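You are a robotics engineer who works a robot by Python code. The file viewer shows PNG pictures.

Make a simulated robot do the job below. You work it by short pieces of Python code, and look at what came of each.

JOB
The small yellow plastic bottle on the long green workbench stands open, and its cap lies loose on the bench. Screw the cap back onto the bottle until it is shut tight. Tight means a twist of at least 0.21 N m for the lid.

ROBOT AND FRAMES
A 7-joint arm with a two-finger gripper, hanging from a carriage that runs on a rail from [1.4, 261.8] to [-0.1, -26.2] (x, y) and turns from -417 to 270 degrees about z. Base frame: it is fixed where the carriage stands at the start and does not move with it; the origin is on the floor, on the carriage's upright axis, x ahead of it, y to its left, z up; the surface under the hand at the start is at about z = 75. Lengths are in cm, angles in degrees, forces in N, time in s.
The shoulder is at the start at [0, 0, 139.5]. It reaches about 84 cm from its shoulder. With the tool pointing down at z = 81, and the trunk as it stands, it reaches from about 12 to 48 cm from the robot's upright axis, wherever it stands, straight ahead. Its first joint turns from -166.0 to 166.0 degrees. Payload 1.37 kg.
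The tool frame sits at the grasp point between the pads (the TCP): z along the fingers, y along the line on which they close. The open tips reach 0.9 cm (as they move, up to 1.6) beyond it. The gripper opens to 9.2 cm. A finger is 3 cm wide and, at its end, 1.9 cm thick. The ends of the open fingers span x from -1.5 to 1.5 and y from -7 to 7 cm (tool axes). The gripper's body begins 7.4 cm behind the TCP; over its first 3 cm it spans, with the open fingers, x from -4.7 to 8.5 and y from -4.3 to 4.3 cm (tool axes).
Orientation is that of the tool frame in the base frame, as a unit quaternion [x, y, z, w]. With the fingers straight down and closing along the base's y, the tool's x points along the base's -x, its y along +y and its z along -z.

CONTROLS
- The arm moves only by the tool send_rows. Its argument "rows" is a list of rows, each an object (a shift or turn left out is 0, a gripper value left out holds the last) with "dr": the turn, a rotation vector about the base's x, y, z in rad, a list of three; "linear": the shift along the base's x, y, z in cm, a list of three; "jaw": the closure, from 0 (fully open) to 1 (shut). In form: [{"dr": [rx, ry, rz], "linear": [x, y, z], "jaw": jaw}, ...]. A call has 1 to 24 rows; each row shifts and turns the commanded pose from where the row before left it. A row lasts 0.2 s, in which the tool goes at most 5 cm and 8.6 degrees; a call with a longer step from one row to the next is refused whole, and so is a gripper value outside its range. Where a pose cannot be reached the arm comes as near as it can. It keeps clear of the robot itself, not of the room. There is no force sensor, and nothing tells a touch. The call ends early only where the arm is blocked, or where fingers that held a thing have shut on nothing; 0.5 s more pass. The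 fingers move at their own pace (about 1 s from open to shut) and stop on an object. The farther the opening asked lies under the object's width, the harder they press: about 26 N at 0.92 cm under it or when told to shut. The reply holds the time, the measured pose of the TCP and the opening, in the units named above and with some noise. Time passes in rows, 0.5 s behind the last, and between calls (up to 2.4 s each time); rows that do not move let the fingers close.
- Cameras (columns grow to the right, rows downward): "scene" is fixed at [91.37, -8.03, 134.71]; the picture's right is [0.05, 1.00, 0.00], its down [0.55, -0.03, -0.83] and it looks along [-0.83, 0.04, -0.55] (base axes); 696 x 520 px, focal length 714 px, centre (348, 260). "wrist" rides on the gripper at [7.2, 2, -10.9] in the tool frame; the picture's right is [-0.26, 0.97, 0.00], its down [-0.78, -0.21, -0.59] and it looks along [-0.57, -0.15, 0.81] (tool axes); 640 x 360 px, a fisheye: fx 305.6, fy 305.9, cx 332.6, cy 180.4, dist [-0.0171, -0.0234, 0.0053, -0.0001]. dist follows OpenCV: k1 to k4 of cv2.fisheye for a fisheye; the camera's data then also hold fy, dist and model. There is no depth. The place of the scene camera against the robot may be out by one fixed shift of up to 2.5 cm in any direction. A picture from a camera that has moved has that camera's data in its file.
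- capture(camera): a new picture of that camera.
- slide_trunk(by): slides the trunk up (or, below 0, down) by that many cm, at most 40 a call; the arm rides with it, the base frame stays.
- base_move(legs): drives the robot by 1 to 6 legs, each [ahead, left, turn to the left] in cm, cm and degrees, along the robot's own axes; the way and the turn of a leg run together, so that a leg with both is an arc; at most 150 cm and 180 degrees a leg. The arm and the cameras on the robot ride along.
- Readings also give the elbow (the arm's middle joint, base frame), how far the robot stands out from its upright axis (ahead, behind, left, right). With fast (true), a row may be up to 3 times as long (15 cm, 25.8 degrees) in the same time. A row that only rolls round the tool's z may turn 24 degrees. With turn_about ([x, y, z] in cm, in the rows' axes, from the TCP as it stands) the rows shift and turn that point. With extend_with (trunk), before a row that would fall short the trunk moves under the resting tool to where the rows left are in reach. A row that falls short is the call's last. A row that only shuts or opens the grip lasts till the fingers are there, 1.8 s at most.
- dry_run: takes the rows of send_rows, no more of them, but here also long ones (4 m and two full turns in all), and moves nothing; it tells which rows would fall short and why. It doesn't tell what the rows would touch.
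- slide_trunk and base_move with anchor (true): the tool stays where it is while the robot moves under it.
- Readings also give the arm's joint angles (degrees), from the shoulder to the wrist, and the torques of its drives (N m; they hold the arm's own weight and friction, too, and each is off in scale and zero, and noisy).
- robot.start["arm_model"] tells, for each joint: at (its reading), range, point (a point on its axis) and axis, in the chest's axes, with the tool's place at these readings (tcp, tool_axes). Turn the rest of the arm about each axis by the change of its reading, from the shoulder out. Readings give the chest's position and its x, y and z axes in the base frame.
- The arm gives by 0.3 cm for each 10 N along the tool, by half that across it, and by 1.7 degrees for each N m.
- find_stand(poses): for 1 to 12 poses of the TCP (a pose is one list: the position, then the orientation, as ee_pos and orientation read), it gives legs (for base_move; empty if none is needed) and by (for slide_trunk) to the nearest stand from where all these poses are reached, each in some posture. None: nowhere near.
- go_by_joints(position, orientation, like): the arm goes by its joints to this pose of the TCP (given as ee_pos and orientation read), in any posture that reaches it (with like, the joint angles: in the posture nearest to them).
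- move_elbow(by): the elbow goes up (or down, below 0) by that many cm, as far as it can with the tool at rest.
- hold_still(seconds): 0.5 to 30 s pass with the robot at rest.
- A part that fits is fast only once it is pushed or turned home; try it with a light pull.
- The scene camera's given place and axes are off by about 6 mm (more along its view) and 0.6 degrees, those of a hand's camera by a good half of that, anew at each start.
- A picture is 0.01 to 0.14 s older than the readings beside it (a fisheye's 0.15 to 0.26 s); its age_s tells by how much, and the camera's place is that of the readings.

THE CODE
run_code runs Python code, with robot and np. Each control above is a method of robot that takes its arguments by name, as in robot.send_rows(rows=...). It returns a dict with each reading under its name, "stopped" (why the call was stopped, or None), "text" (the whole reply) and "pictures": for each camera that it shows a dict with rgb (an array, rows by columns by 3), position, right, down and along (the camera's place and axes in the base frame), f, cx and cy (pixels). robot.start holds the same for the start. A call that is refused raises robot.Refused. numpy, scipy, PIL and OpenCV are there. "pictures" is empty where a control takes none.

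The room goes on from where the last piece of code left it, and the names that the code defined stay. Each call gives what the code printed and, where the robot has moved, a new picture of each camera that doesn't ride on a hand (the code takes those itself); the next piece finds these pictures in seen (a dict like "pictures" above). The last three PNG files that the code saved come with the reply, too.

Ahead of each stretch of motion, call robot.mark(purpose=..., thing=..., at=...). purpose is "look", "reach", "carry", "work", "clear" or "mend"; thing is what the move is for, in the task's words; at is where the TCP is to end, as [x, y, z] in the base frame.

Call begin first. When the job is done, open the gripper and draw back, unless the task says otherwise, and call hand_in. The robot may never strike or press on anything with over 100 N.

Request:
begin()

```text
The code runs in /workdir/runs/start0.
time_s: 0.0
ee_pos: [31.95, -28.95, 106.99]
orientation: [0.0, 1.0, 0.001, 0.0]
finger_gap: 9.15
joint angles: [34.1, -2.3, 65.9, 51.6, 0.0, -115.2, -34.1]
joint torques: [-0.27, 10.91, 12.01, 6.62, -0.83, -0.11, -0.12]
elbow: [12.13, -8.65, 119.87]
trunk travel left (down, up): [-43.4, 22.6]
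robot x, y, heading: [-0.24, -0.25, -0.2]
stands out: [40.5, 9.4, 12.7, 36.1]
chest position: [0.01, 0.09, 139.45]
chest axes: [[1.0, 0.0, 0.0], [0.0, 1.0, 0.0], [0.0, 0.0, 1.0]]
at 0 s; pictures: scene
```

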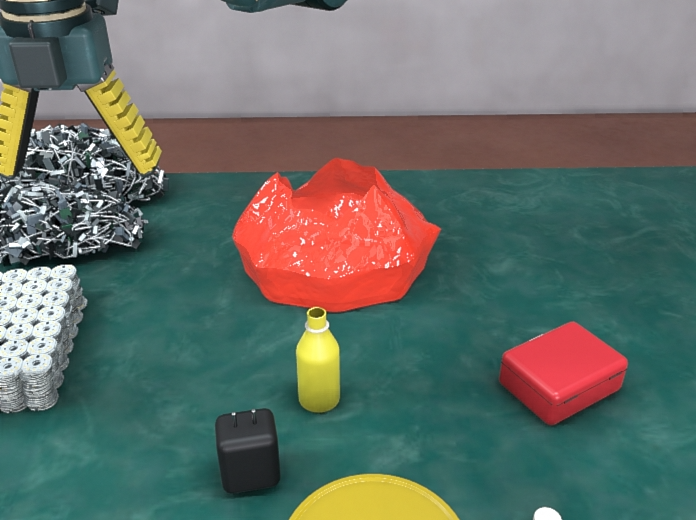

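```python
from PIL import Image
import cv2
print(robot.start.keys())
print(robot.start['text'])
print(robot.start['arm_model'])
s=robot.capture(camera='scene'); w=robot.capture(camera='wrist')
S=s['pictures']['scene']; W=w['pictures']['wrist']
for P in (S,W): print({k:v for k,v in P.items() if k!='rgb'})
Image.fromarray(S['rgb']).resize((1392,1040),Image.LANCZOS).save('s.png')
Image.fromarray(W['rgb']).resize((1280,720),Image.LANCZOS).save('w.png')
```

```text
dict_keys(['stopped', 'text', 'time_s', 'ee_pos', 'orientation', 'finger_gap', 'joint angles', 'joint torques', 'elbow', 'trunk travel left (down, up)', 'robot x, y, heading', 'stands out', 'chest position', 'chest axes', 'pictures', 'arm_model'])
time_s: 0.0
ee_pos: [31.95, -28.95, 106.99]
orientation: [0.0, 1.0, 0.001, 0.0]
finger_gap: 9.15
joint angles: [34.1, -2.3, 65.9, 51.6, 0.0, -115.2, -34.1]
joint torques: [-0.27, 10.91, 12.01, 6.62, -0.83, -0.11, -0.12]
elbow: [12.13, -8.65, 119.87]
trunk travel left (down, up): [-43.4, 22.6]
robot x, y, heading: [-0.24, -0.25, -0.2]
stands out: [40.5, 9.4, 12.7, 36.1]
chest position: [0.01, 0.09, 139.45]
chest axes: [[1.0, 0.0, 0.0], [0.0, 1.0, 0.0], [0.0, 0.0, 1.0]]
{'at': [34.14, -2.31, 65.89, 51.58, 0.0, -115.15, -34.14], 'range': [[-164.0, 164.0], [-66.0, 124.0], [-26.0, 95.0], [2.0, 147.0], [-164.0, 164.0], [-115.0, 115.0], [-172.0, 172.0]], 'point': [[0.0, 0.0, 9.83], [0.0, 0.0, 0.0], [-0.52, 0.35, -15.57], [12.32, -8.36, -19.37], [20.54, -13.93, -18.58], [31.99, -28.99, -10.17], [31.99, -28.99, -17.17]], 'axis': [[0.0, 0.0, -1.0], [-0.5613, -0.8276, 0.0], [-0.5613, -0.8276, 0.0], [-0.5613, -0.8276, 0.0], [0.7492, -0.508, 0.425], [-0.5613, -0.8276, 0.0], [0.0, 0.0, -1.0]], 'slides': [False, False, False, False, False, False, False], 'tcp': [31.99, -28.99, -32.46],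 'tool_axes': [[-1.0, 0.0001, 0.0], [0.0001, 1.0, 0.0], [0.0, 0.0, -1.0]]}
{'position': array([ 91.37,  -8.03, 134.71]), 'right': array([0.0456, 0.999 , 0.    ]), 'down': array([ 0.5511, -0.0252, -0.8341]), 'along': array([-0.8332,  0.038 , -0.5517]), 'f': 714.3, 'cx': 348.0, 'cy': 260.0, 'age_s': 0.094}
{'position': array([ 24.82, -26.92, 117.89]), 'right': array([0.2629, 0.9649, 0.0013]), 'down': array([ 0.7788, -0.2131,  0.59  ]), 'along': array([ 0.5695, -0.154 , -0.8074]), 'f': 305.6, 'cx': 332.6, 'cy': 180.4, 'fy': 305.9, 'dist': array([-0.0171, -0.0234,  0.0053, -0.0001]), 'model': 'fisheye', 'age_s': 0.218}
at 0 s; pictures: s.png, w.png
```

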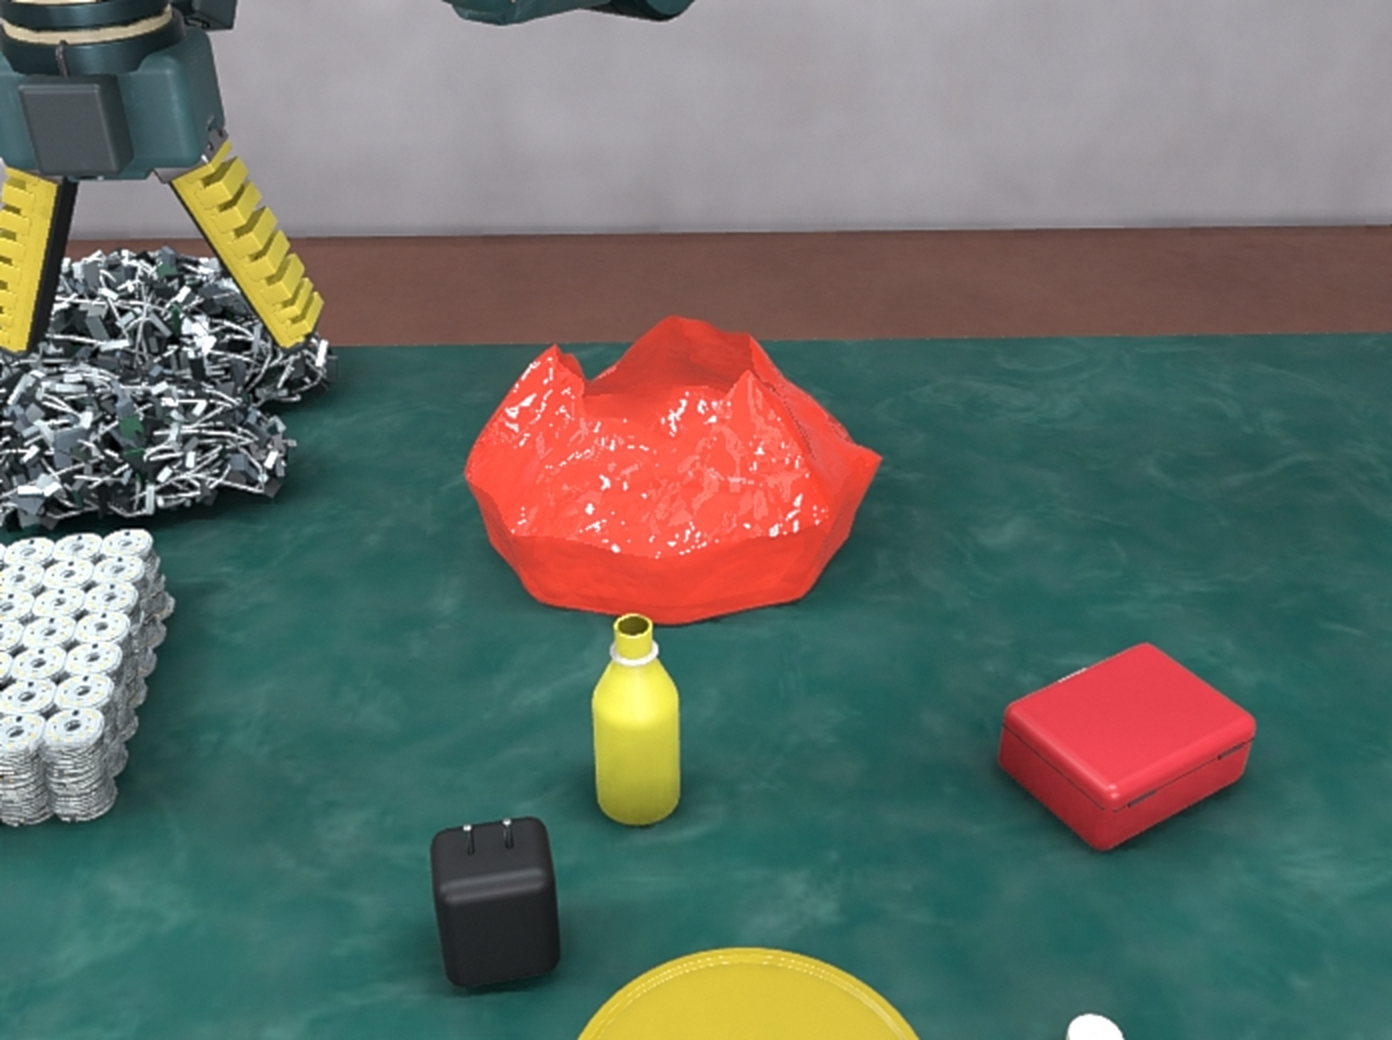

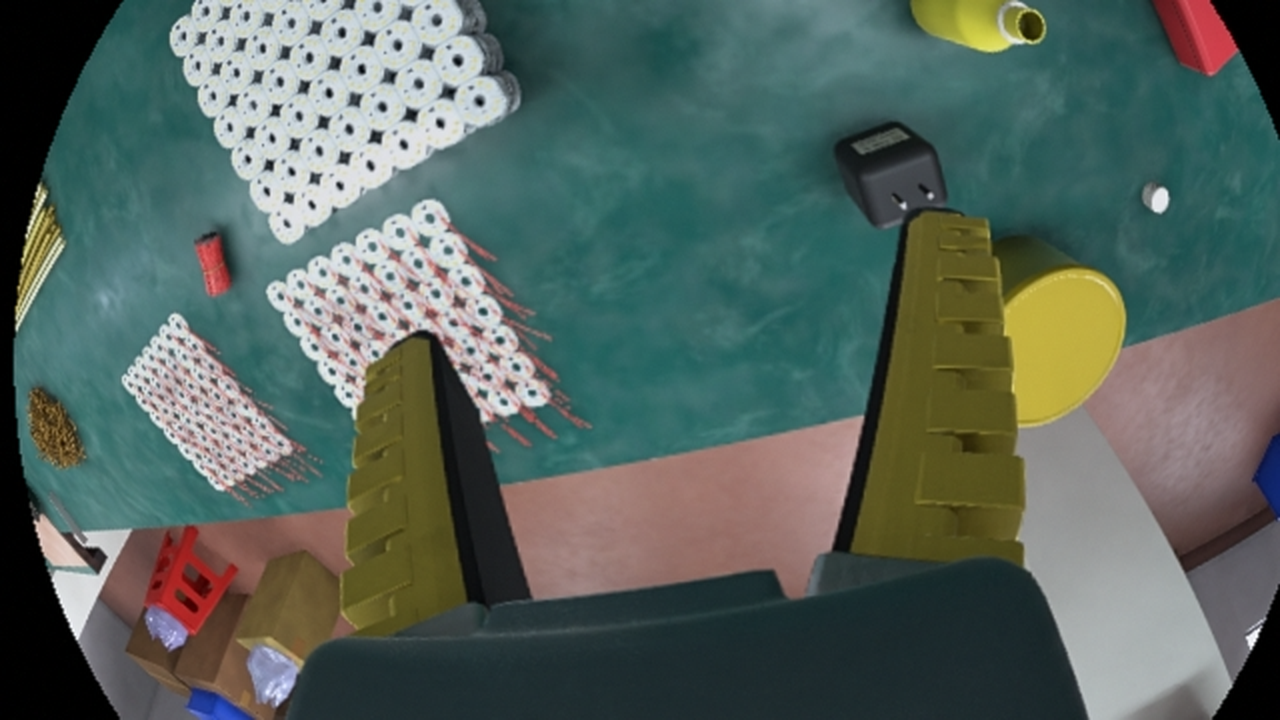

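```python
from scipy.spatial.transform import Rotation as R
def ray(P,u,v):
    if P.get('model')=='fisheye':
        K=np.array([[P['f'],0,P['cx']],[0,P['fy'],P['cy']],[0,0,1.]])
        x,y=cv2.fisheye.undistortPoints(np.array([[[u,v]]],float),K,np.array(P['dist'],float))[0,0]
    else: x,y=(u-P['cx'])/P['f'],(v-P['cy'])/P['f']
    d=x*np.array(P['right'])+y*np.array(P['down'])+np.array(P['along'])
    return np.array(P['position'],float),d/np.linalg.norm(d)
def proj(P,X):
    X=np.atleast_2d(X)-P['position']
    c=np.stack([X@P['right'],X@P['down'],X@P['along']],1)
    if P.get('model')=='fisheye':
        r=np.hypot(c[:,0],c[:,1]); t=np.arctan2(r,c[:,2]); k=P['dist']
        td=t*(1+k[0]*t**2+k[1]*t**4+k[2]*t**6+k[3]*t**8)
        return np.stack([P['cx']+P['f']*td*c[:,0]/r,P['cy']+P['fy']*td*c[:,1]/r],1)
    return np.stack([P['cx']+P['f']*c[:,0]/c[:,2],P['cy']+P['f']*c[:,1]/c[:,2]],1)
def onz(P,u,v,z):
    o,d=ray(P,u,v); return o+d*(z-o[2])/d[2]
def tri(rs):
    A=np.zeros((3,3));b=np.zeros(3)
    for o,d in rs:
        M=np.eye(3)-np.outer(d,d);A+=M;b+=M@o
    X=np.linalg.solve(A,b)
    return X,[np.linalg.norm(np.cross(X-o,d)) for o,d in rs]
def crop(P,box,k,name):
    im=Image.fromarray(P['rgb']).crop(box); im.resize((im.width*k,im.height*k),Image.BICUBIC).save(name)
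np.set_printoptions(precision=3,suppress=True)
S0,W0=S,W
print('mouth',tri([ray(S,316.5,312.5),ray(W,515.5,12.5)]))
print('cap',tri([ray(S,547.5,516),ray(W,579.5,99)]))
print('bottle front',onz(S,319,412.5,75), onz(S,298,400,75.5),onz(S,340,400,75.5))
print('charger prong',tri([ray(S,234,414),ray(W,451,103)]),tri([ray(S,253.5,411),ray(W,465,98)]))
print('charger base',onz(S,226,494,75),onz(S,280,486,75))
print('box',onz(S,551,425,75),onz(S,500,381,75),onz(S,622,389,75))
print('tin',onz(S,374,474,83),onz(W,530,170,83))
print('bag',onz(S,335,312,75))
crop(S,(270,290,370,420),8,'a.png');crop(W,(430,0,640,130),6,'b.png')
```

```text
mouth (array([29.952, -8.325, 87.616]), [np.float64(0.3858683219596356), np.float64(0.3858683219596314)])
cap (array([48.228, 13.588, 76.324]), [np.float64(0.5027408259690711), np.float64(0.502740825969082)])
bottle front [32.673 -8.68  75.   ] [ 31.067 -11.082  75.5  ] [31.289 -6.219 75.5  ]
charger prong (array([ 41.208, -16.472,  84.039]), [np.float64(0.37974603050843775), np.float64(0.3797460305084418)]) (array([ 40.878, -14.566,  84.072]), [np.float64(0.42775099564906455), np.float64(0.42775099564906494)])
charger base [ 43.566 -18.227  75.   ] [ 42.819 -12.794  75.   ]
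box [35.786 17.325 75.   ] [28.459 13.193 75.   ] [30.483 27.393 75.   ]
tin [48.379 -3.72  83.   ] [55.896 -1.98  83.   ]
bag [13.965 -6.277 75.   ]
at 0 s; pictures: a.png, b.png
```

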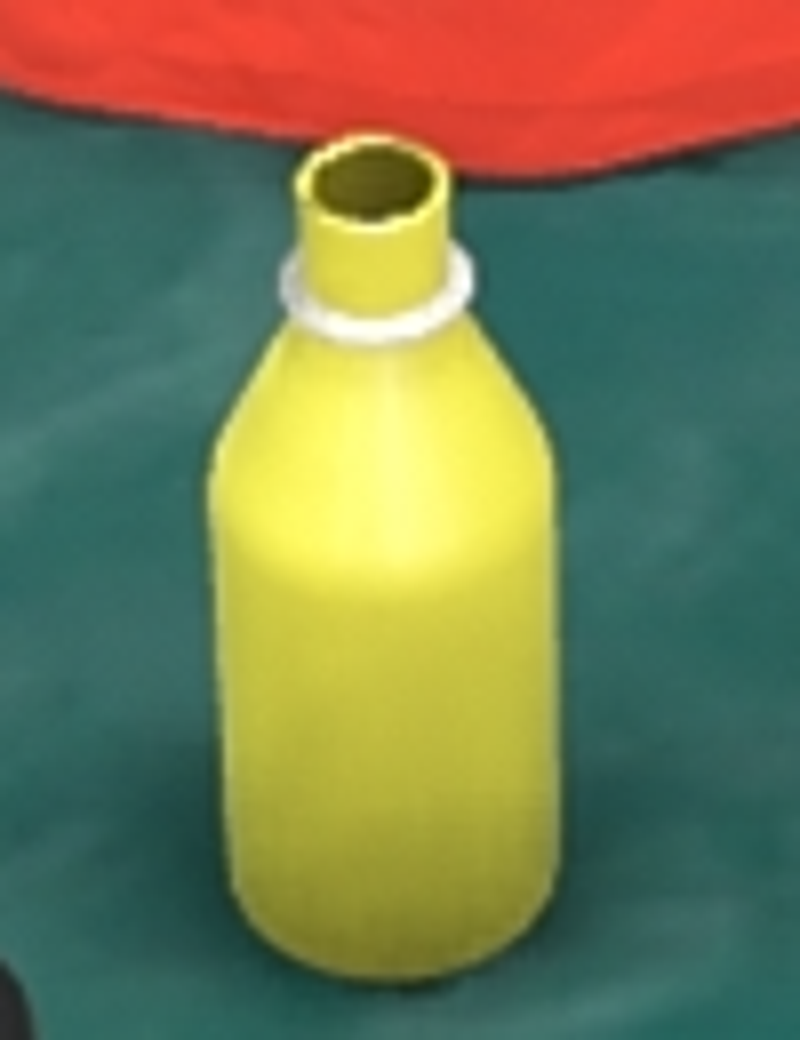

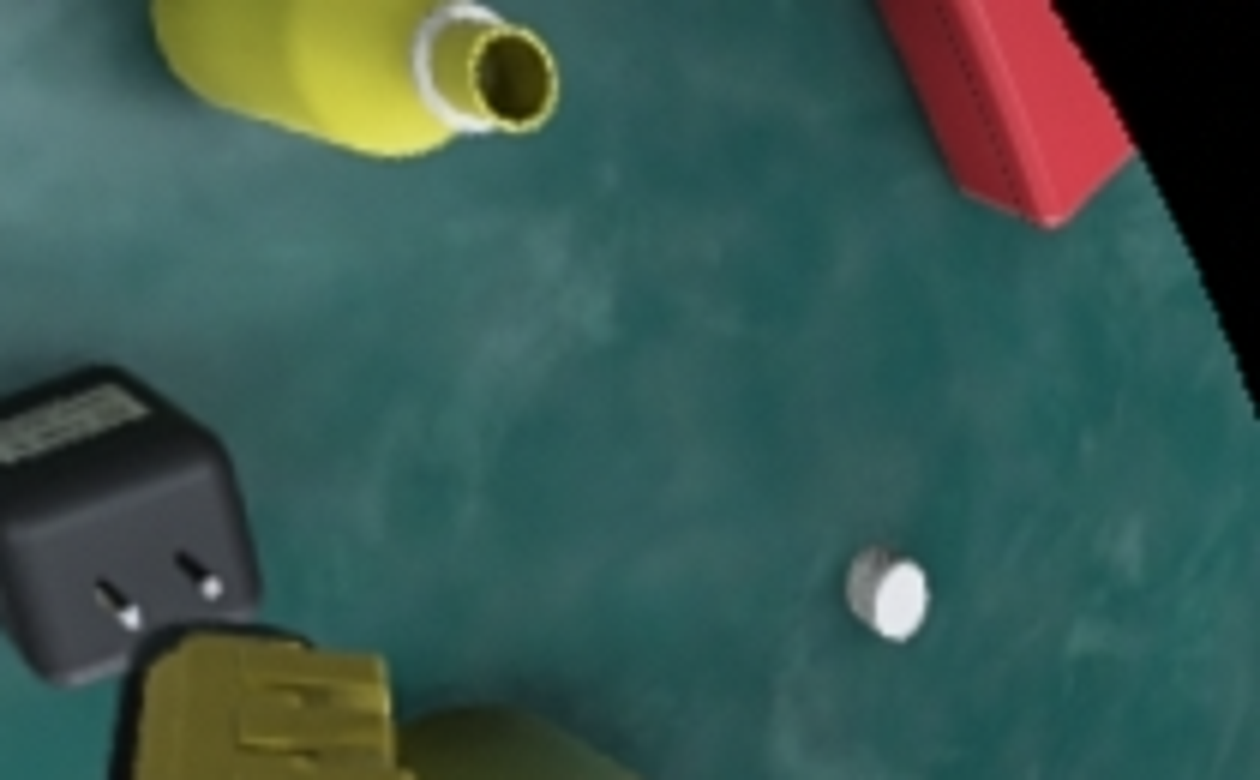

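```python
def quat(yaw): return (R.from_euler('z',yaw,degrees=True)*R.from_quat([0,1,0,0])).as_quat().tolist()
print(s['text'])
rs=[robot.capture(camera='scene') for i in range(20)]
for k in ['ee_pos','orientation','finger_gap','joint angles','joint torques','time_s']:
    if k in rs[0]:
        a=np.array([r[k] for r in rs]);print(k,a.mean(0),a.std(0))
print(robot.find_stand(poses=[[48.3,13.6,76.3]+quat(90),[48.3,13.6,86]+quat(90),[30,-8.4,93]+quat(158),[30,-8.4,86]+quat(158),[30,-8.4,86]+quat(0)]))
AM=robot.start['arm_model']
def fk(q,chest=np.array([0,0,139.45])):
    Rr=np.eye(3);t=np.zeros(3);pts=[];axs=[]
    for i in range(7):
        p=np.array(AM['point'][i]);a=np.array(AM['axis'][i]);a=a/np.linalg.norm(a)
        pts.append(Rr@p+t+chest);axs.append(Rr@a)
        Q=R.from_rotvec(a*np.radians(q[i]-AM['at'][i])).as_matrix()
        t=t+Rr@(p-Q@p);Rr=Rr@Q
    return Rr@np.array(AM['tcp'])+t+chest,Rr@np.array(AM['tool_axes']).T,np.array(pts),np.array(axs)
print(robot.dry_run(rows=[{'linear':[16.3,42.6,-20],'dr':[0,0,np.radians(90)]},{'linear':[0,0,-10.5]}])['text'])
Sav=dict(S);Sav['rgb']=np.mean([r['pictures']['scene']['rgb'] for r in rs],0).round().astype(np.uint8)
crop(Sav,(270,290,370,420),8,'a.png');crop(Sav,(515,490,585,520),12,'b.png')
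```

```text
taken
{'stopped': None, 'text': 'legs: [[0.12, 21.96, 0.0]]\nby: -20.0', 'legs': [[0.12, 21.96, 0.0]], 'by': -20.0, 'pictures': {}}
would fall short: row 2 (row 2: the arm is stretched; short by 5.4 cm and 0.0 degrees; the last pose is in reach with the trunk moved by -15.0 cm; with extend_with the robot looks for a place from which the rows are in reach)
at 0 s; pictures: scene, a.png, b.png
```

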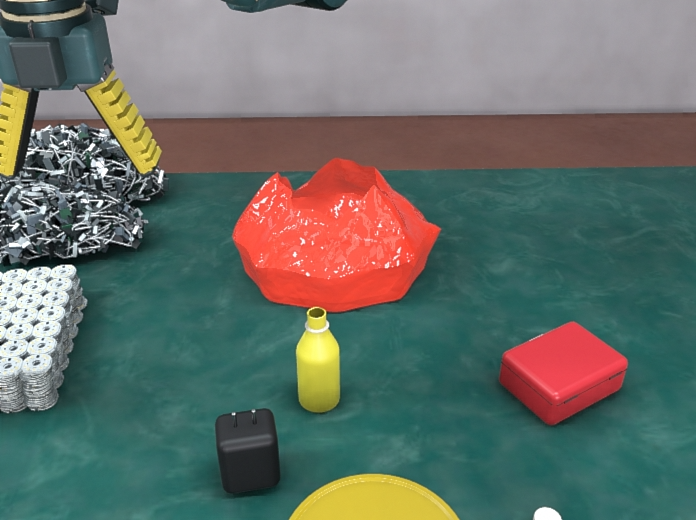

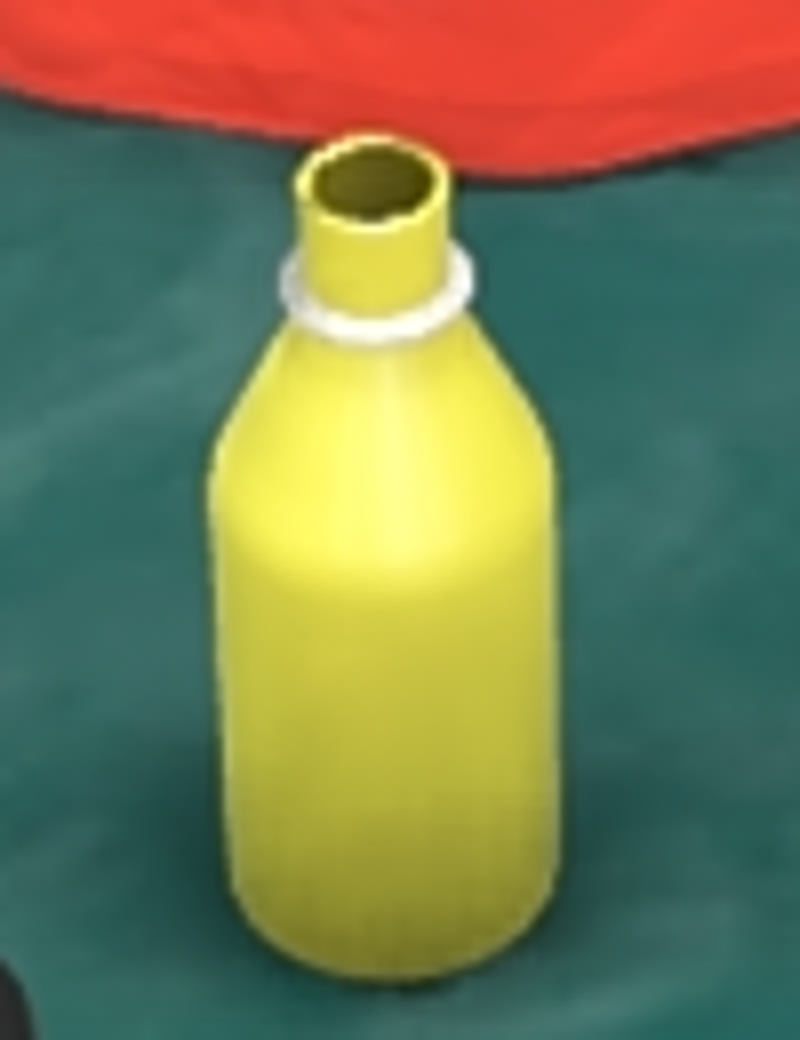

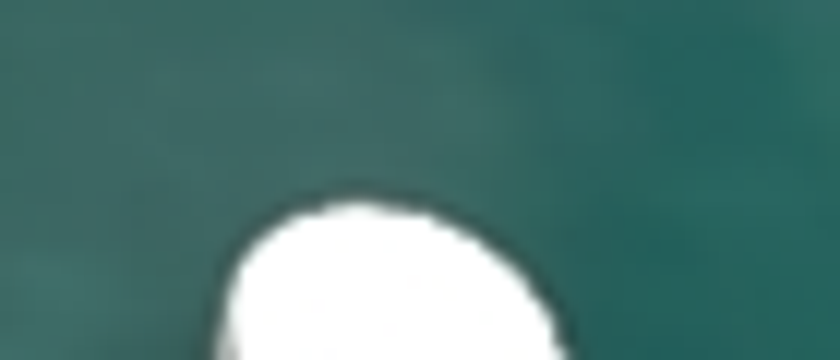

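```python
from scipy.optimize import least_squares
lo,hi=np.array(AM['range']).T
def ik(p,yaw,chest,q0=None):
    q0=np.clip(np.array(AM['at']) if q0 is None else q0,lo+1,hi-1)
    Rt=R.from_quat(quat(yaw)).as_matrix()
    def f(q):
        P,Rm,_,_=fk(q,chest)
        return np.r_[P-p,30*R.from_matrix(Rm@Rt.T).as_rotvec(),0.05*(((q-(lo+hi)/2)/((hi-lo)/2))**2)[:6]]
    q0[6]=np.clip(-yaw,-170,170);q0[0]=0
    r=least_squares(f,q0,bounds=(lo,hi));return r.x,np.linalg.norm(r.fun[:6])
for dz in (-8,-10,-12,-15,-20):
    ch=np.array([0,0,139.45+dz])
    print('dz',dz)
    for p,y in [([48.5,13.6,76],90),([30,-8.4,93],160),([30,-8.4,86],160),([39,-8,100],45)]:
        q,e=ik(np.array(p),y,ch);print(p,q.round(0),round(e,3),fk(q,ch)[2][3].round(0))
```

```text
dz -8
[48.5, 13.6, 76] [-23.  41.   2.  29.  -0. -72. -67.] 0.0 [ 22.   9. 111.]
[30, -8.4, 93] [   4.  -31.   60.   85.   -0. -115. -164.] 0.0 [  3.  -0. 106.]
[30, -8.4, 86] [   4.  -30.   53.   80.   -0. -103. -164.] 0.0 [  1.  -0. 105.]
[39, -8, 100] [   3.  -16.   81.   49.   -0. -115.  -48.] 0.0 [ 11.  -1. 113.]
dz -10
[48.5, 13.6, 76] [-23.  35.   8.  35.  -0. -78. -67.] 0.0 [ 21.   9. 108.]
[30, -8.4, 93] [   4.  -36.   71.   80.   -0. -115. -164.] 0.0 [  3.  -0. 106.]
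[30, -8.4, 86] [   4.  -31.   55.   82.   -0. -107. -164.] 0.0 [  2.  -0. 103.]
[39, -8, 100] [   3.  -17.   89.   43.   -0. -115.  -48.] 0.0 [ 11.  -1. 113.]
dz -12
[48.5, 13.6, 76] [-23.  32.  13.  39.  -0. -83. -67.] 0.0 [ 20.   8. 105.]
[30, -8.4, 93] [   4.  -41.   82.   74.   -0. -115. -164.] 0.0 [  3.  -0. 106.]
[30, -8.4, 86] [   4.  -31.   57.   84.   -0. -110. -164.] 0.0 [  2.  -0. 102.]
[39, -8, 100] [   3.  -16.   95.   37.   -0. -115.  -48.] 0.276 [ 12.  -1. 113.]
dz -15
[48.5, 13.6, 76] [-23.  27.  20.  41.  -0. -88. -67.] 0.0 [ 19.   8. 103.]
[30, -8.4, 93] [   4.  -47.   95.   67.   -0. -115. -164.] 0.11 [  3.  -0. 106.]
[30, -8.4, 86] [   4.  -31.   60.   85.   -0. -115. -164.] 0.0 [ 3. -0. 99.]
[39, -8, 100] [   3.  -12.   95.   34.   -1. -115.  -48.] 2.342 [ 13.  -1. 111.]
dz -20
[48.5, 13.6, 76] [-23.  22.  33.  40.  -0. -95. -67.] 0.0 [19.  8. 99.]
[30, -8.4, 93] [   4.  -49.   95.   74.   -1. -115. -164.] 3.775 [  2.  -0. 101.]
[30, -8.4, 86] [   4.  -43.   87.   71.   -0. -115. -164.] 0.0 [ 3. -0. 99.]
[39, -8, 100] [   3.    2.   95.   20.   -1. -115.  -49.] 5.45 [ 16.  -1. 109.]
at 0 s; pictures: none, as the robot has not moved
```

```python
cmd={'p':np.array([31.99,-28.99,106.99]),'yaw':0.0,'jaw':0.0}
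LOG=[];V=[]
def show(r):
    Rm=R.from_quat(r['orientation'])*R.from_quat([0,1,0,0]).inv()
    print('t',r['time_s'],'pos',r['ee_pos'],'ypr',Rm.as_euler('ZYX',degrees=True).round(2),'gap',r['finger_gap'],'stop',r['stopped'])
    print('   q',r['joint angles'],'tau',r['joint torques'],'elbow',r['elbow'],'chest',r['chest position'])
def prof(n,ramp=2):
    w=np.array([min(1,(i+1)/(ramp+1),(n-i)/(ramp+1)) for i in range(n)]);return w/w.sum()
def mkrows(p=None,yaw=None,jaw=None,vmax=4.6,wmax=8.3,ramp=2,nmin=1):
    d=np.zeros(3) if p is None else np.array(p,float)-cmd['p']
    a=0 if yaw is None else yaw-cmd['yaw']
    n=nmin
    while True:
        w=prof(n,ramp)
        if w.max()*np.linalg.norm(d)<=vmax and w.max()*abs(a)<=wmax:break
        n+=1
    rows=[]
    for wi,c in zip(w,np.cumsum(w)):
        row={'linear':(d*wi).tolist(),'dr':[0,0,float(np.radians(a*wi))]}
        if jaw is not None: row['jaw']=float(np.clip(cmd['jaw']+(jaw-cmd['jaw'])*c,0,1))
        rows.append(row)
    return rows
def send(rows,**k):
    r=robot.send_rows(rows=rows,**k)
    for row in rows:
        cmd['p']=cmd['p']+np.array(row.get('linear',[0,0,0]));cmd['yaw']+=np.degrees(row.get('dr',[0,0,0])[2]);cmd['jaw']=row.get('jaw',cmd['jaw'])
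    LOG.append((dict(cmd),r));show(r);return r
def snap(cam,n=6):
    ps=[robot.capture(camera=cam)['pictures'][cam] for i in range(n)]
    P=dict(ps[-1]);P['rgb']=np.mean([p['rgb'] for p in ps],0).round().astype(np.uint8)
    for k in ('position','right','down','along'): P[k]=np.mean([p[k] for p in ps],0)
    P['pstd']=np.std([p['position'] for p in ps],0);P['cmd']=dict(cmd)
    return P
V.append(snap('wrist'));print(V[0]['position'],V[0]['pstd'])
robot.mark(purpose='reach',thing='cap',at=[48.3,13.6,76.9])
r=send(mkrows([36.5,-17.2,102.5],45,ramp=1))
print(r['text'])
V.append(snap('wrist'));crop(V[-1],(0,0,640,360),2,'w.png');S1=snap('scene')
```

```text
[ 24.82 -26.92 117.89] [0. 0. 0.]
t 1.9 pos [36.65, -17.08, 102.45] ypr [44.92 -0.06 -0.15] gap 9.15 stop None
   q [16.6, -11.9, 65.4, 57.2, -0.1, -110.7, -61.5] tau [-0.37, 9.83, 11.67, 6.9, -0.85, -0.2, -0.12] elbow [10.84, -3.16, 117.42] chest [0.02, 0.08, 139.45]
time_s: 1.9
ee_pos: [36.65, -17.08, 102.45]
orientation: [-0.382, 0.924, -0.001, 0.001]
finger_gap: 9.15
joint angles: [16.6, -11.9, 65.4, 57.2, -0.1, -110.7, -61.5]
joint torques: [-0.37, 9.83, 11.67, 6.9, -0.85, -0.2, -0.12]
elbow: [10.84, -3.16, 117.42]
joints allow a turn about the tool's z of: [230.0, -110.0]
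trunk travel left (down, up): [-43.4, 22.6]
robot x, y, heading: [-0.24, -0.25, -0.2]
stands out: [42.7, 11.0, 12.7, 23.2]
chest position: [0.02, 0.08, 139.45]
chest axes: [[1.0, 0.0, 0.0002], [0.0, 1.0, -0.0001], [-0.0002, 0.0001, 1.0]]
at 2 s; pictures: scene, w.png
```

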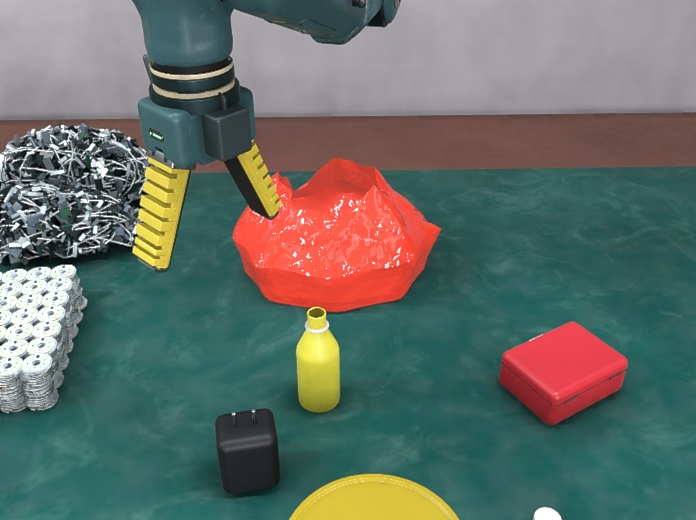

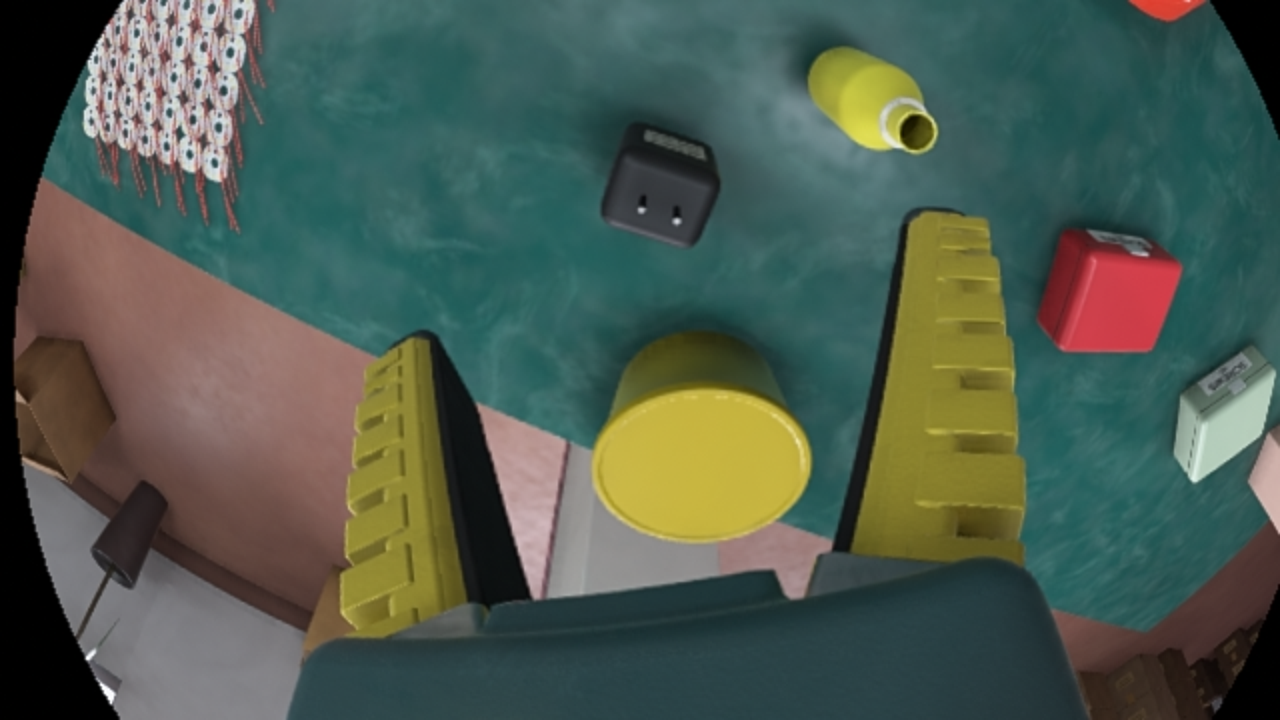

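```python
print('mouth',tri([ray(V[0],515.3,12.6),ray(V[1],458.3,65.3)]),tri([ray(S,316.2,311.8),ray(V[1],458.3,65.3)]))
obs=[(V[1],[(297,233),(405,230),(350,191.5),(350,270),(310,205),(390,205)]),(S,[(374,474),(290,519),(459,519)]),(V[0],[(562.5,158),(515,213),(535,133)])]
def f(x): return [np.linalg.norm(onz(P,u,v,x[2])[:2]-x[:2])-x[3] for P,l in obs for u,v in l]
r_=least_squares(f,[56,-3,83,7]);print('tin',r_.x,r_.fun)
print(robot.dry_run(rows=mkrows([48.2,13.6,95],100,jaw=0.35))['text'])
```

```text
mouth (array([29.651, -8.717, 88.858]), [np.float64(0.008866245499957244), np.float64(0.008866245499953728)]) (array([29.748, -8.396, 87.496]), [np.float64(0.32767317026783305), np.float64(0.32767317026783593)])
tin [56.355 -3.409 83.642  7.829] [-0.641  0.346  0.238  0.167 -0.092  0.055 -0.378  0.504 -0.996  0.468
  0.226  0.102]
every row is in reach
at 2 s; pictures: scene
```

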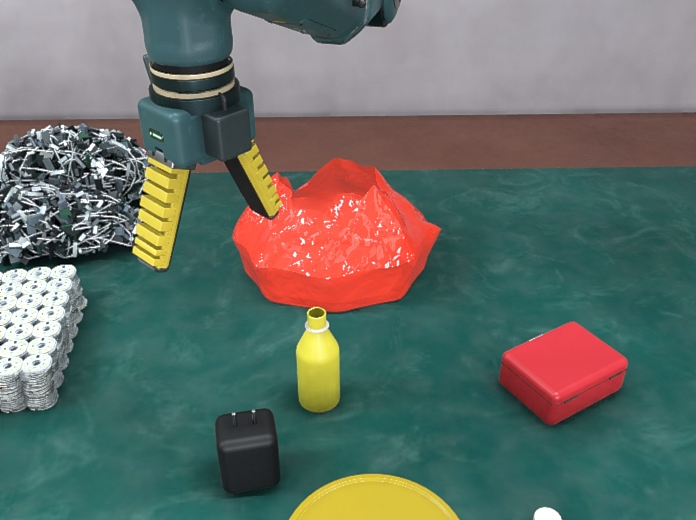

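```python
r=send(mkrows([48.0,13.3,94.5],90,jaw=0.35,ramp=1))
V.append(snap('wrist'));crop(V[-1],(0,0,640,360),2,'w.png');S2=snap('scene')
```

```text
t 4.3 pos [47.94, 13.43, 94.45] ypr [90.08  0.    0.  ] gap 6.05 stop None
   q [-22.6, 19.2, 39.8, 31.9, 0.0, -91.0, -67.5] tau [-0.31, 14.14, 12.42, 6.62, -0.86, -0.09, -0.1] elbow [18.8, 7.86, 119.86] chest [0.01, 0.09, 139.45]
at 4 s; pictures: scene, w.png
```

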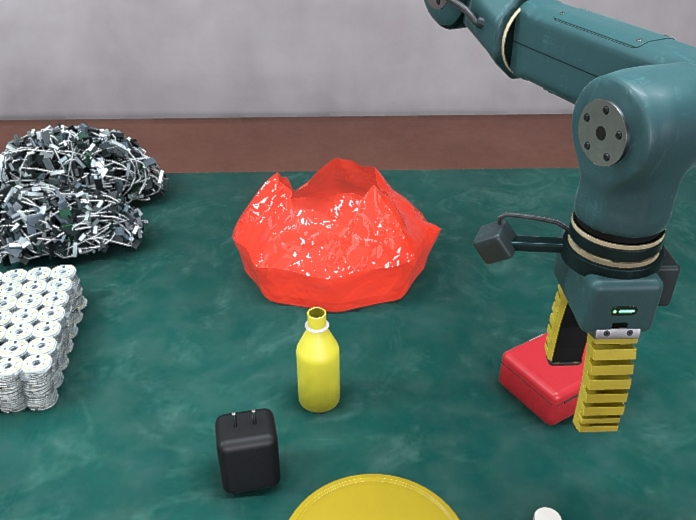

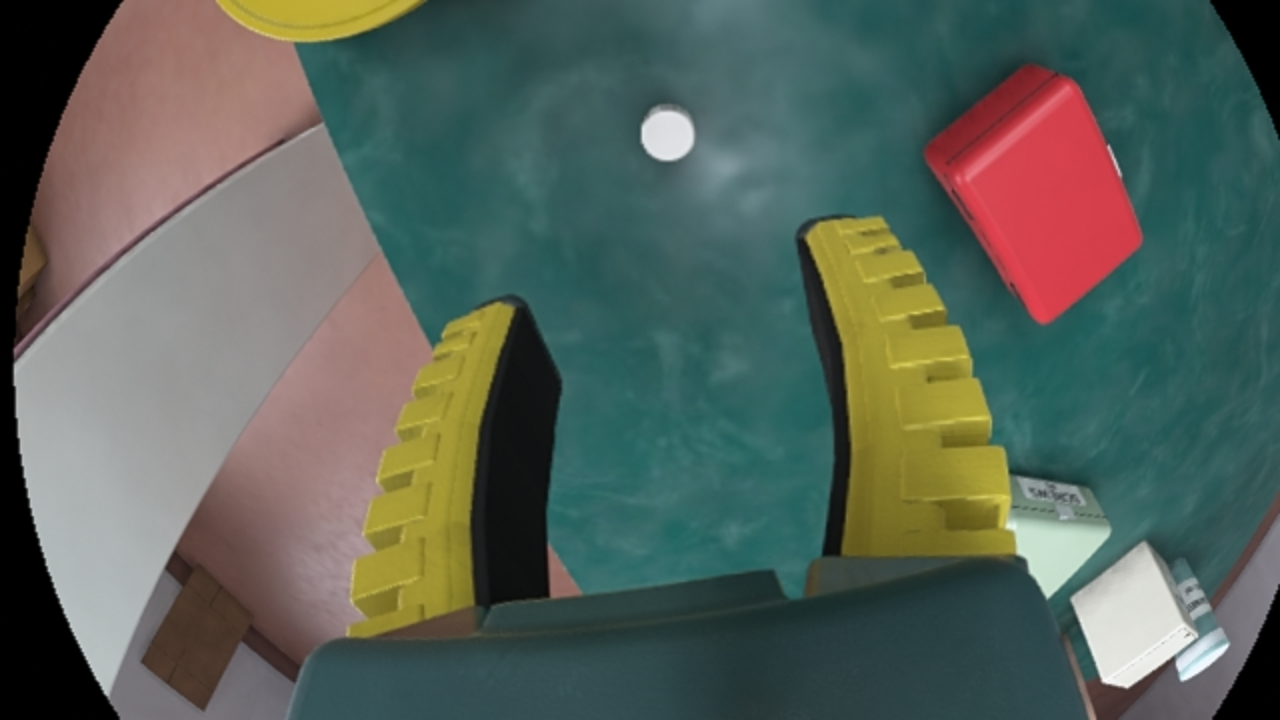

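```python
print('cap',tri([ray(V[0],579.8,99.3),ray(V[2],333.3,66.8)]),tri([ray(S,547.5,516),ray(V[2],333.3,66.8)]),onz(V[2],333.3,66.8,77))
r=robot.slide_trunk(by=-12.5);cmd['p']=cmd['p']+[0,0,-12.5];LOG.append((dict(cmd),r));show(r)
V.append(snap('wrist'));crop(V[-1],(0,0,640,360),2,'w.png');S3=snap('scene')
```

```text
cap (array([47.893, 13.552, 77.076]), [np.float64(0.061143316671885), np.float64(0.061143316671889845)]) (array([48.01 , 13.66 , 75.523]), [np.float64(0.24835110330907265), np.float64(0.24835110330907012)]) [47.948 13.536 77.   ]
t 6.5 pos [48.06, 13.33, 82.0] ypr [90.   -0.08 -0.08] gap 6.05 stop None
   q [-22.5, 19.2, 39.5, 32.3, 0.0, -91.0, -67.5] tau [-0.33, 14.64, 11.84, 6.67, -0.88, 0.0, -0.14] elbow [18.62, 7.83, 107.55] chest [-0.02, -0.02, 126.99]
at 7 s; pictures: scene, w.png
```

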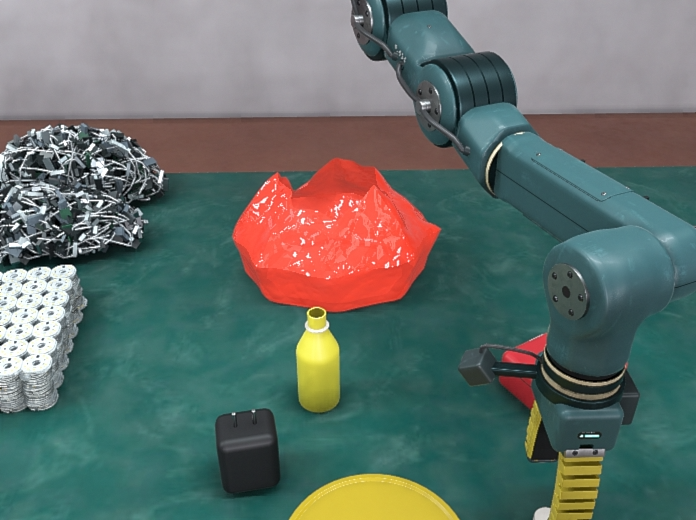

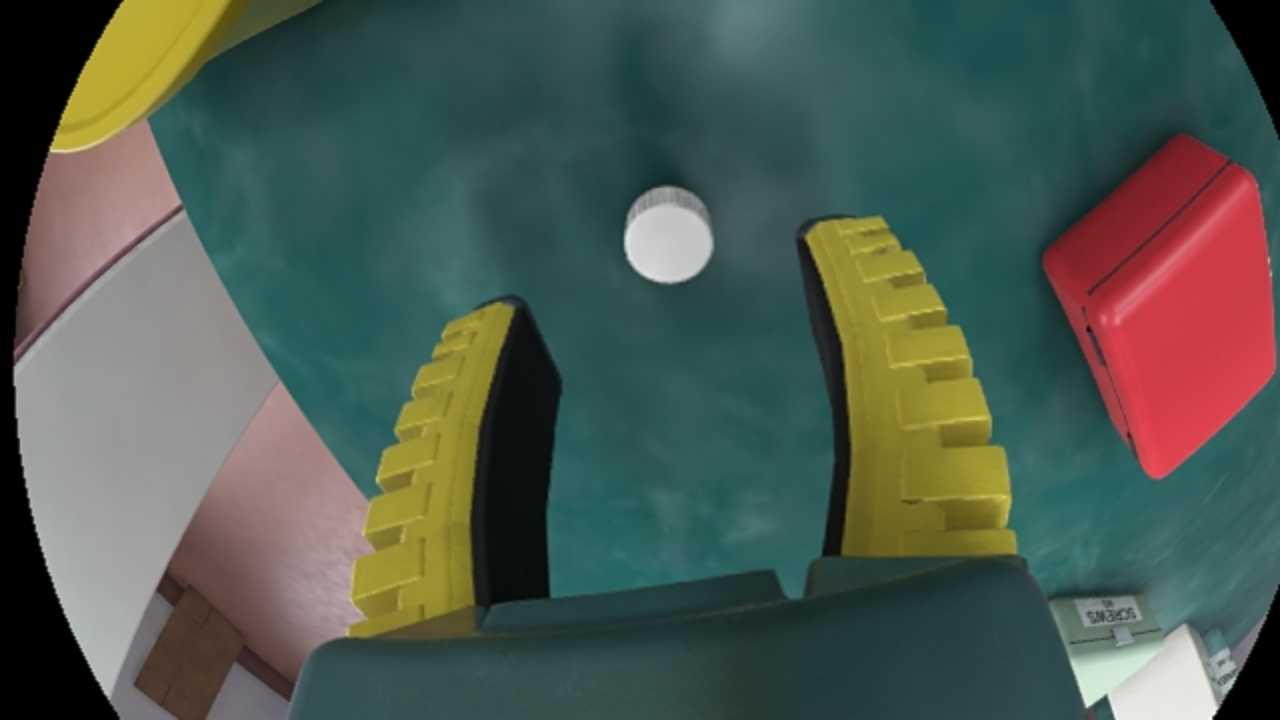

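```python
from scipy import ndimage as ndi
def adj(P,dt,dr,wt=np.zeros(3),wr=np.zeros(3)):
    M=np.stack([P['right'],P['down'],P['along']],1);M=R.from_matrix(M).as_matrix()
    Q=dict(P);Q['position']=P['position']+M@dt+wt
    M=R.from_rotvec(np.radians(wr)).as_matrix()@M@R.from_rotvec(np.radians(dr)).as_matrix()
    Q['right'],Q['down'],Q['along']=M.T;return Q
gx=np.arange(5,66,0.1);gy=np.arange(-45,45,0.1)
GX,GY=np.meshgrid(gx,gy,indexing='ij')
def rect(P,z=75):
    X=np.stack([GX.ravel(),GY.ravel(),np.full(GX.size,z)],1)
    uv=proj(P,X).reshape(GX.shape+(2,)).astype(np.float32)
    im=P['rgb'].astype(np.float32);b=cv2.GaussianBlur(im,(0,0),0.8)
    m=(b[...,1]>b[...,0]+6)&(b[...,2]>b[...,0]+2)&(b[...,1]>b[...,2]-12)&(b[...,1]>50)
    if P.get('model'): m[275:]=False
    m=ndi.binary_erosion(m,iterations=4)
    if 'mask' in P: m&=P['mask']
    g=cv2.remap(np.log(im.mean(2)+1),uv[...,0],uv[...,1],cv2.INTER_CUBIC)
    mm=(cv2.remap(m.astype(np.float32),uv[...,0],uv[...,1],cv2.INTER_LINEAR)>0.99).astype(np.float32)
    bl=lambda s:cv2.GaussianBlur(g*mm,(0,0),s)/(cv2.GaussianBlur(mm,(0,0),s)+1e-6)
    return ((bl(1.3)-bl(5))*mm).astype(np.float32),mm
def matches(cams,z=75,sr=16,h=22,th=0.6):
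    RR=[rect(P,z) for P in cams];out=[]
    for a in range(len(cams)):
        for b in range(a+1,len(cams)):
            A,ma=RR[a];B,mb=RR[b];n=0;ds=[]
            for i in range(h+sr,len(gx)-h-sr,30):
                for j in range(h+sr,len(gy)-h-sr,30):
                    if ma[i-h:i+h+1,j-h:j+h+1].mean()<0.97 or mb[i-h:i+h+1,j-h:j+h+1].mean()<0.97: continue
                    c=cv2.matchTemplate(B[i-h-sr:i+h+sr+1,j-h-sr:j+h+sr+1],A[i-h:i+h+1,j-h:j+h+1],cv2.TM_CCOEFF_NORMED)
                    k,l=np.unravel_index(c.argmax(),c.shape)
                    if c[k,l]<th or min(k,l)==0 or max(k,l)==2*sr: continue
                    dk=0.5*(c[k-1,l]-c[k+1,l])/(c[k-1,l]-2*c[k,l]+c[k+1,l]);dl=0.5*(c[k,l-1]-c[k,l+1])/(c[k,l-1]-2*c[k,l]+c[k,l+1])
                    d=np.array([k+dk-sr,l+dl-sr,0])*0.1;X=np.array([gx[i],gy[j],z])
                    out.append((a,b,proj(cams[a],X)[0],proj(cams[b],X+d)[0],c[k,l]));ds.append(d[:2])
            if ds: print(a,b,len(ds),np.median(ds,0),np.std(ds,0))
    return out,RR
cams=[Sav]+V
M_,RR=matches(cams)
Image.fromarray(np.clip(128+2500*np.vstack([np.hstack([RR[0][0],RR[2][0]]),np.hstack([RR[3][0],RR[4][0]])]),0,255).astype(np.uint8)).save('a.png')
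crop(V[3],(295,80,375,160),10,'b.png')
```

```text
0 1 56 [-0.612  0.716] [0.326 0.192]
0 2 44 [-1.133  0.41 ] [0.409 0.198]
0 3 25 [-1.175  0.306] [0.161 0.141]
0 4 2 [-1.017  0.415] [0.02  0.039]
1 2 70 [-0.055  0.053] [0.091 0.075]
1 3 29 [-0.267 -0.39 ] [0.037 0.058]
1 4 8 [-0.187 -0.497] [0.029 0.022]
2 3 37 [ 0.222 -0.075] [0.019 0.108]
2 4 6 [ 0.112 -0.178] [0.017 0.041]
3 4 22 [ 0.063 -0.136] [0.097 0.054]
at 7 s; pictures: a.png, b.png
```

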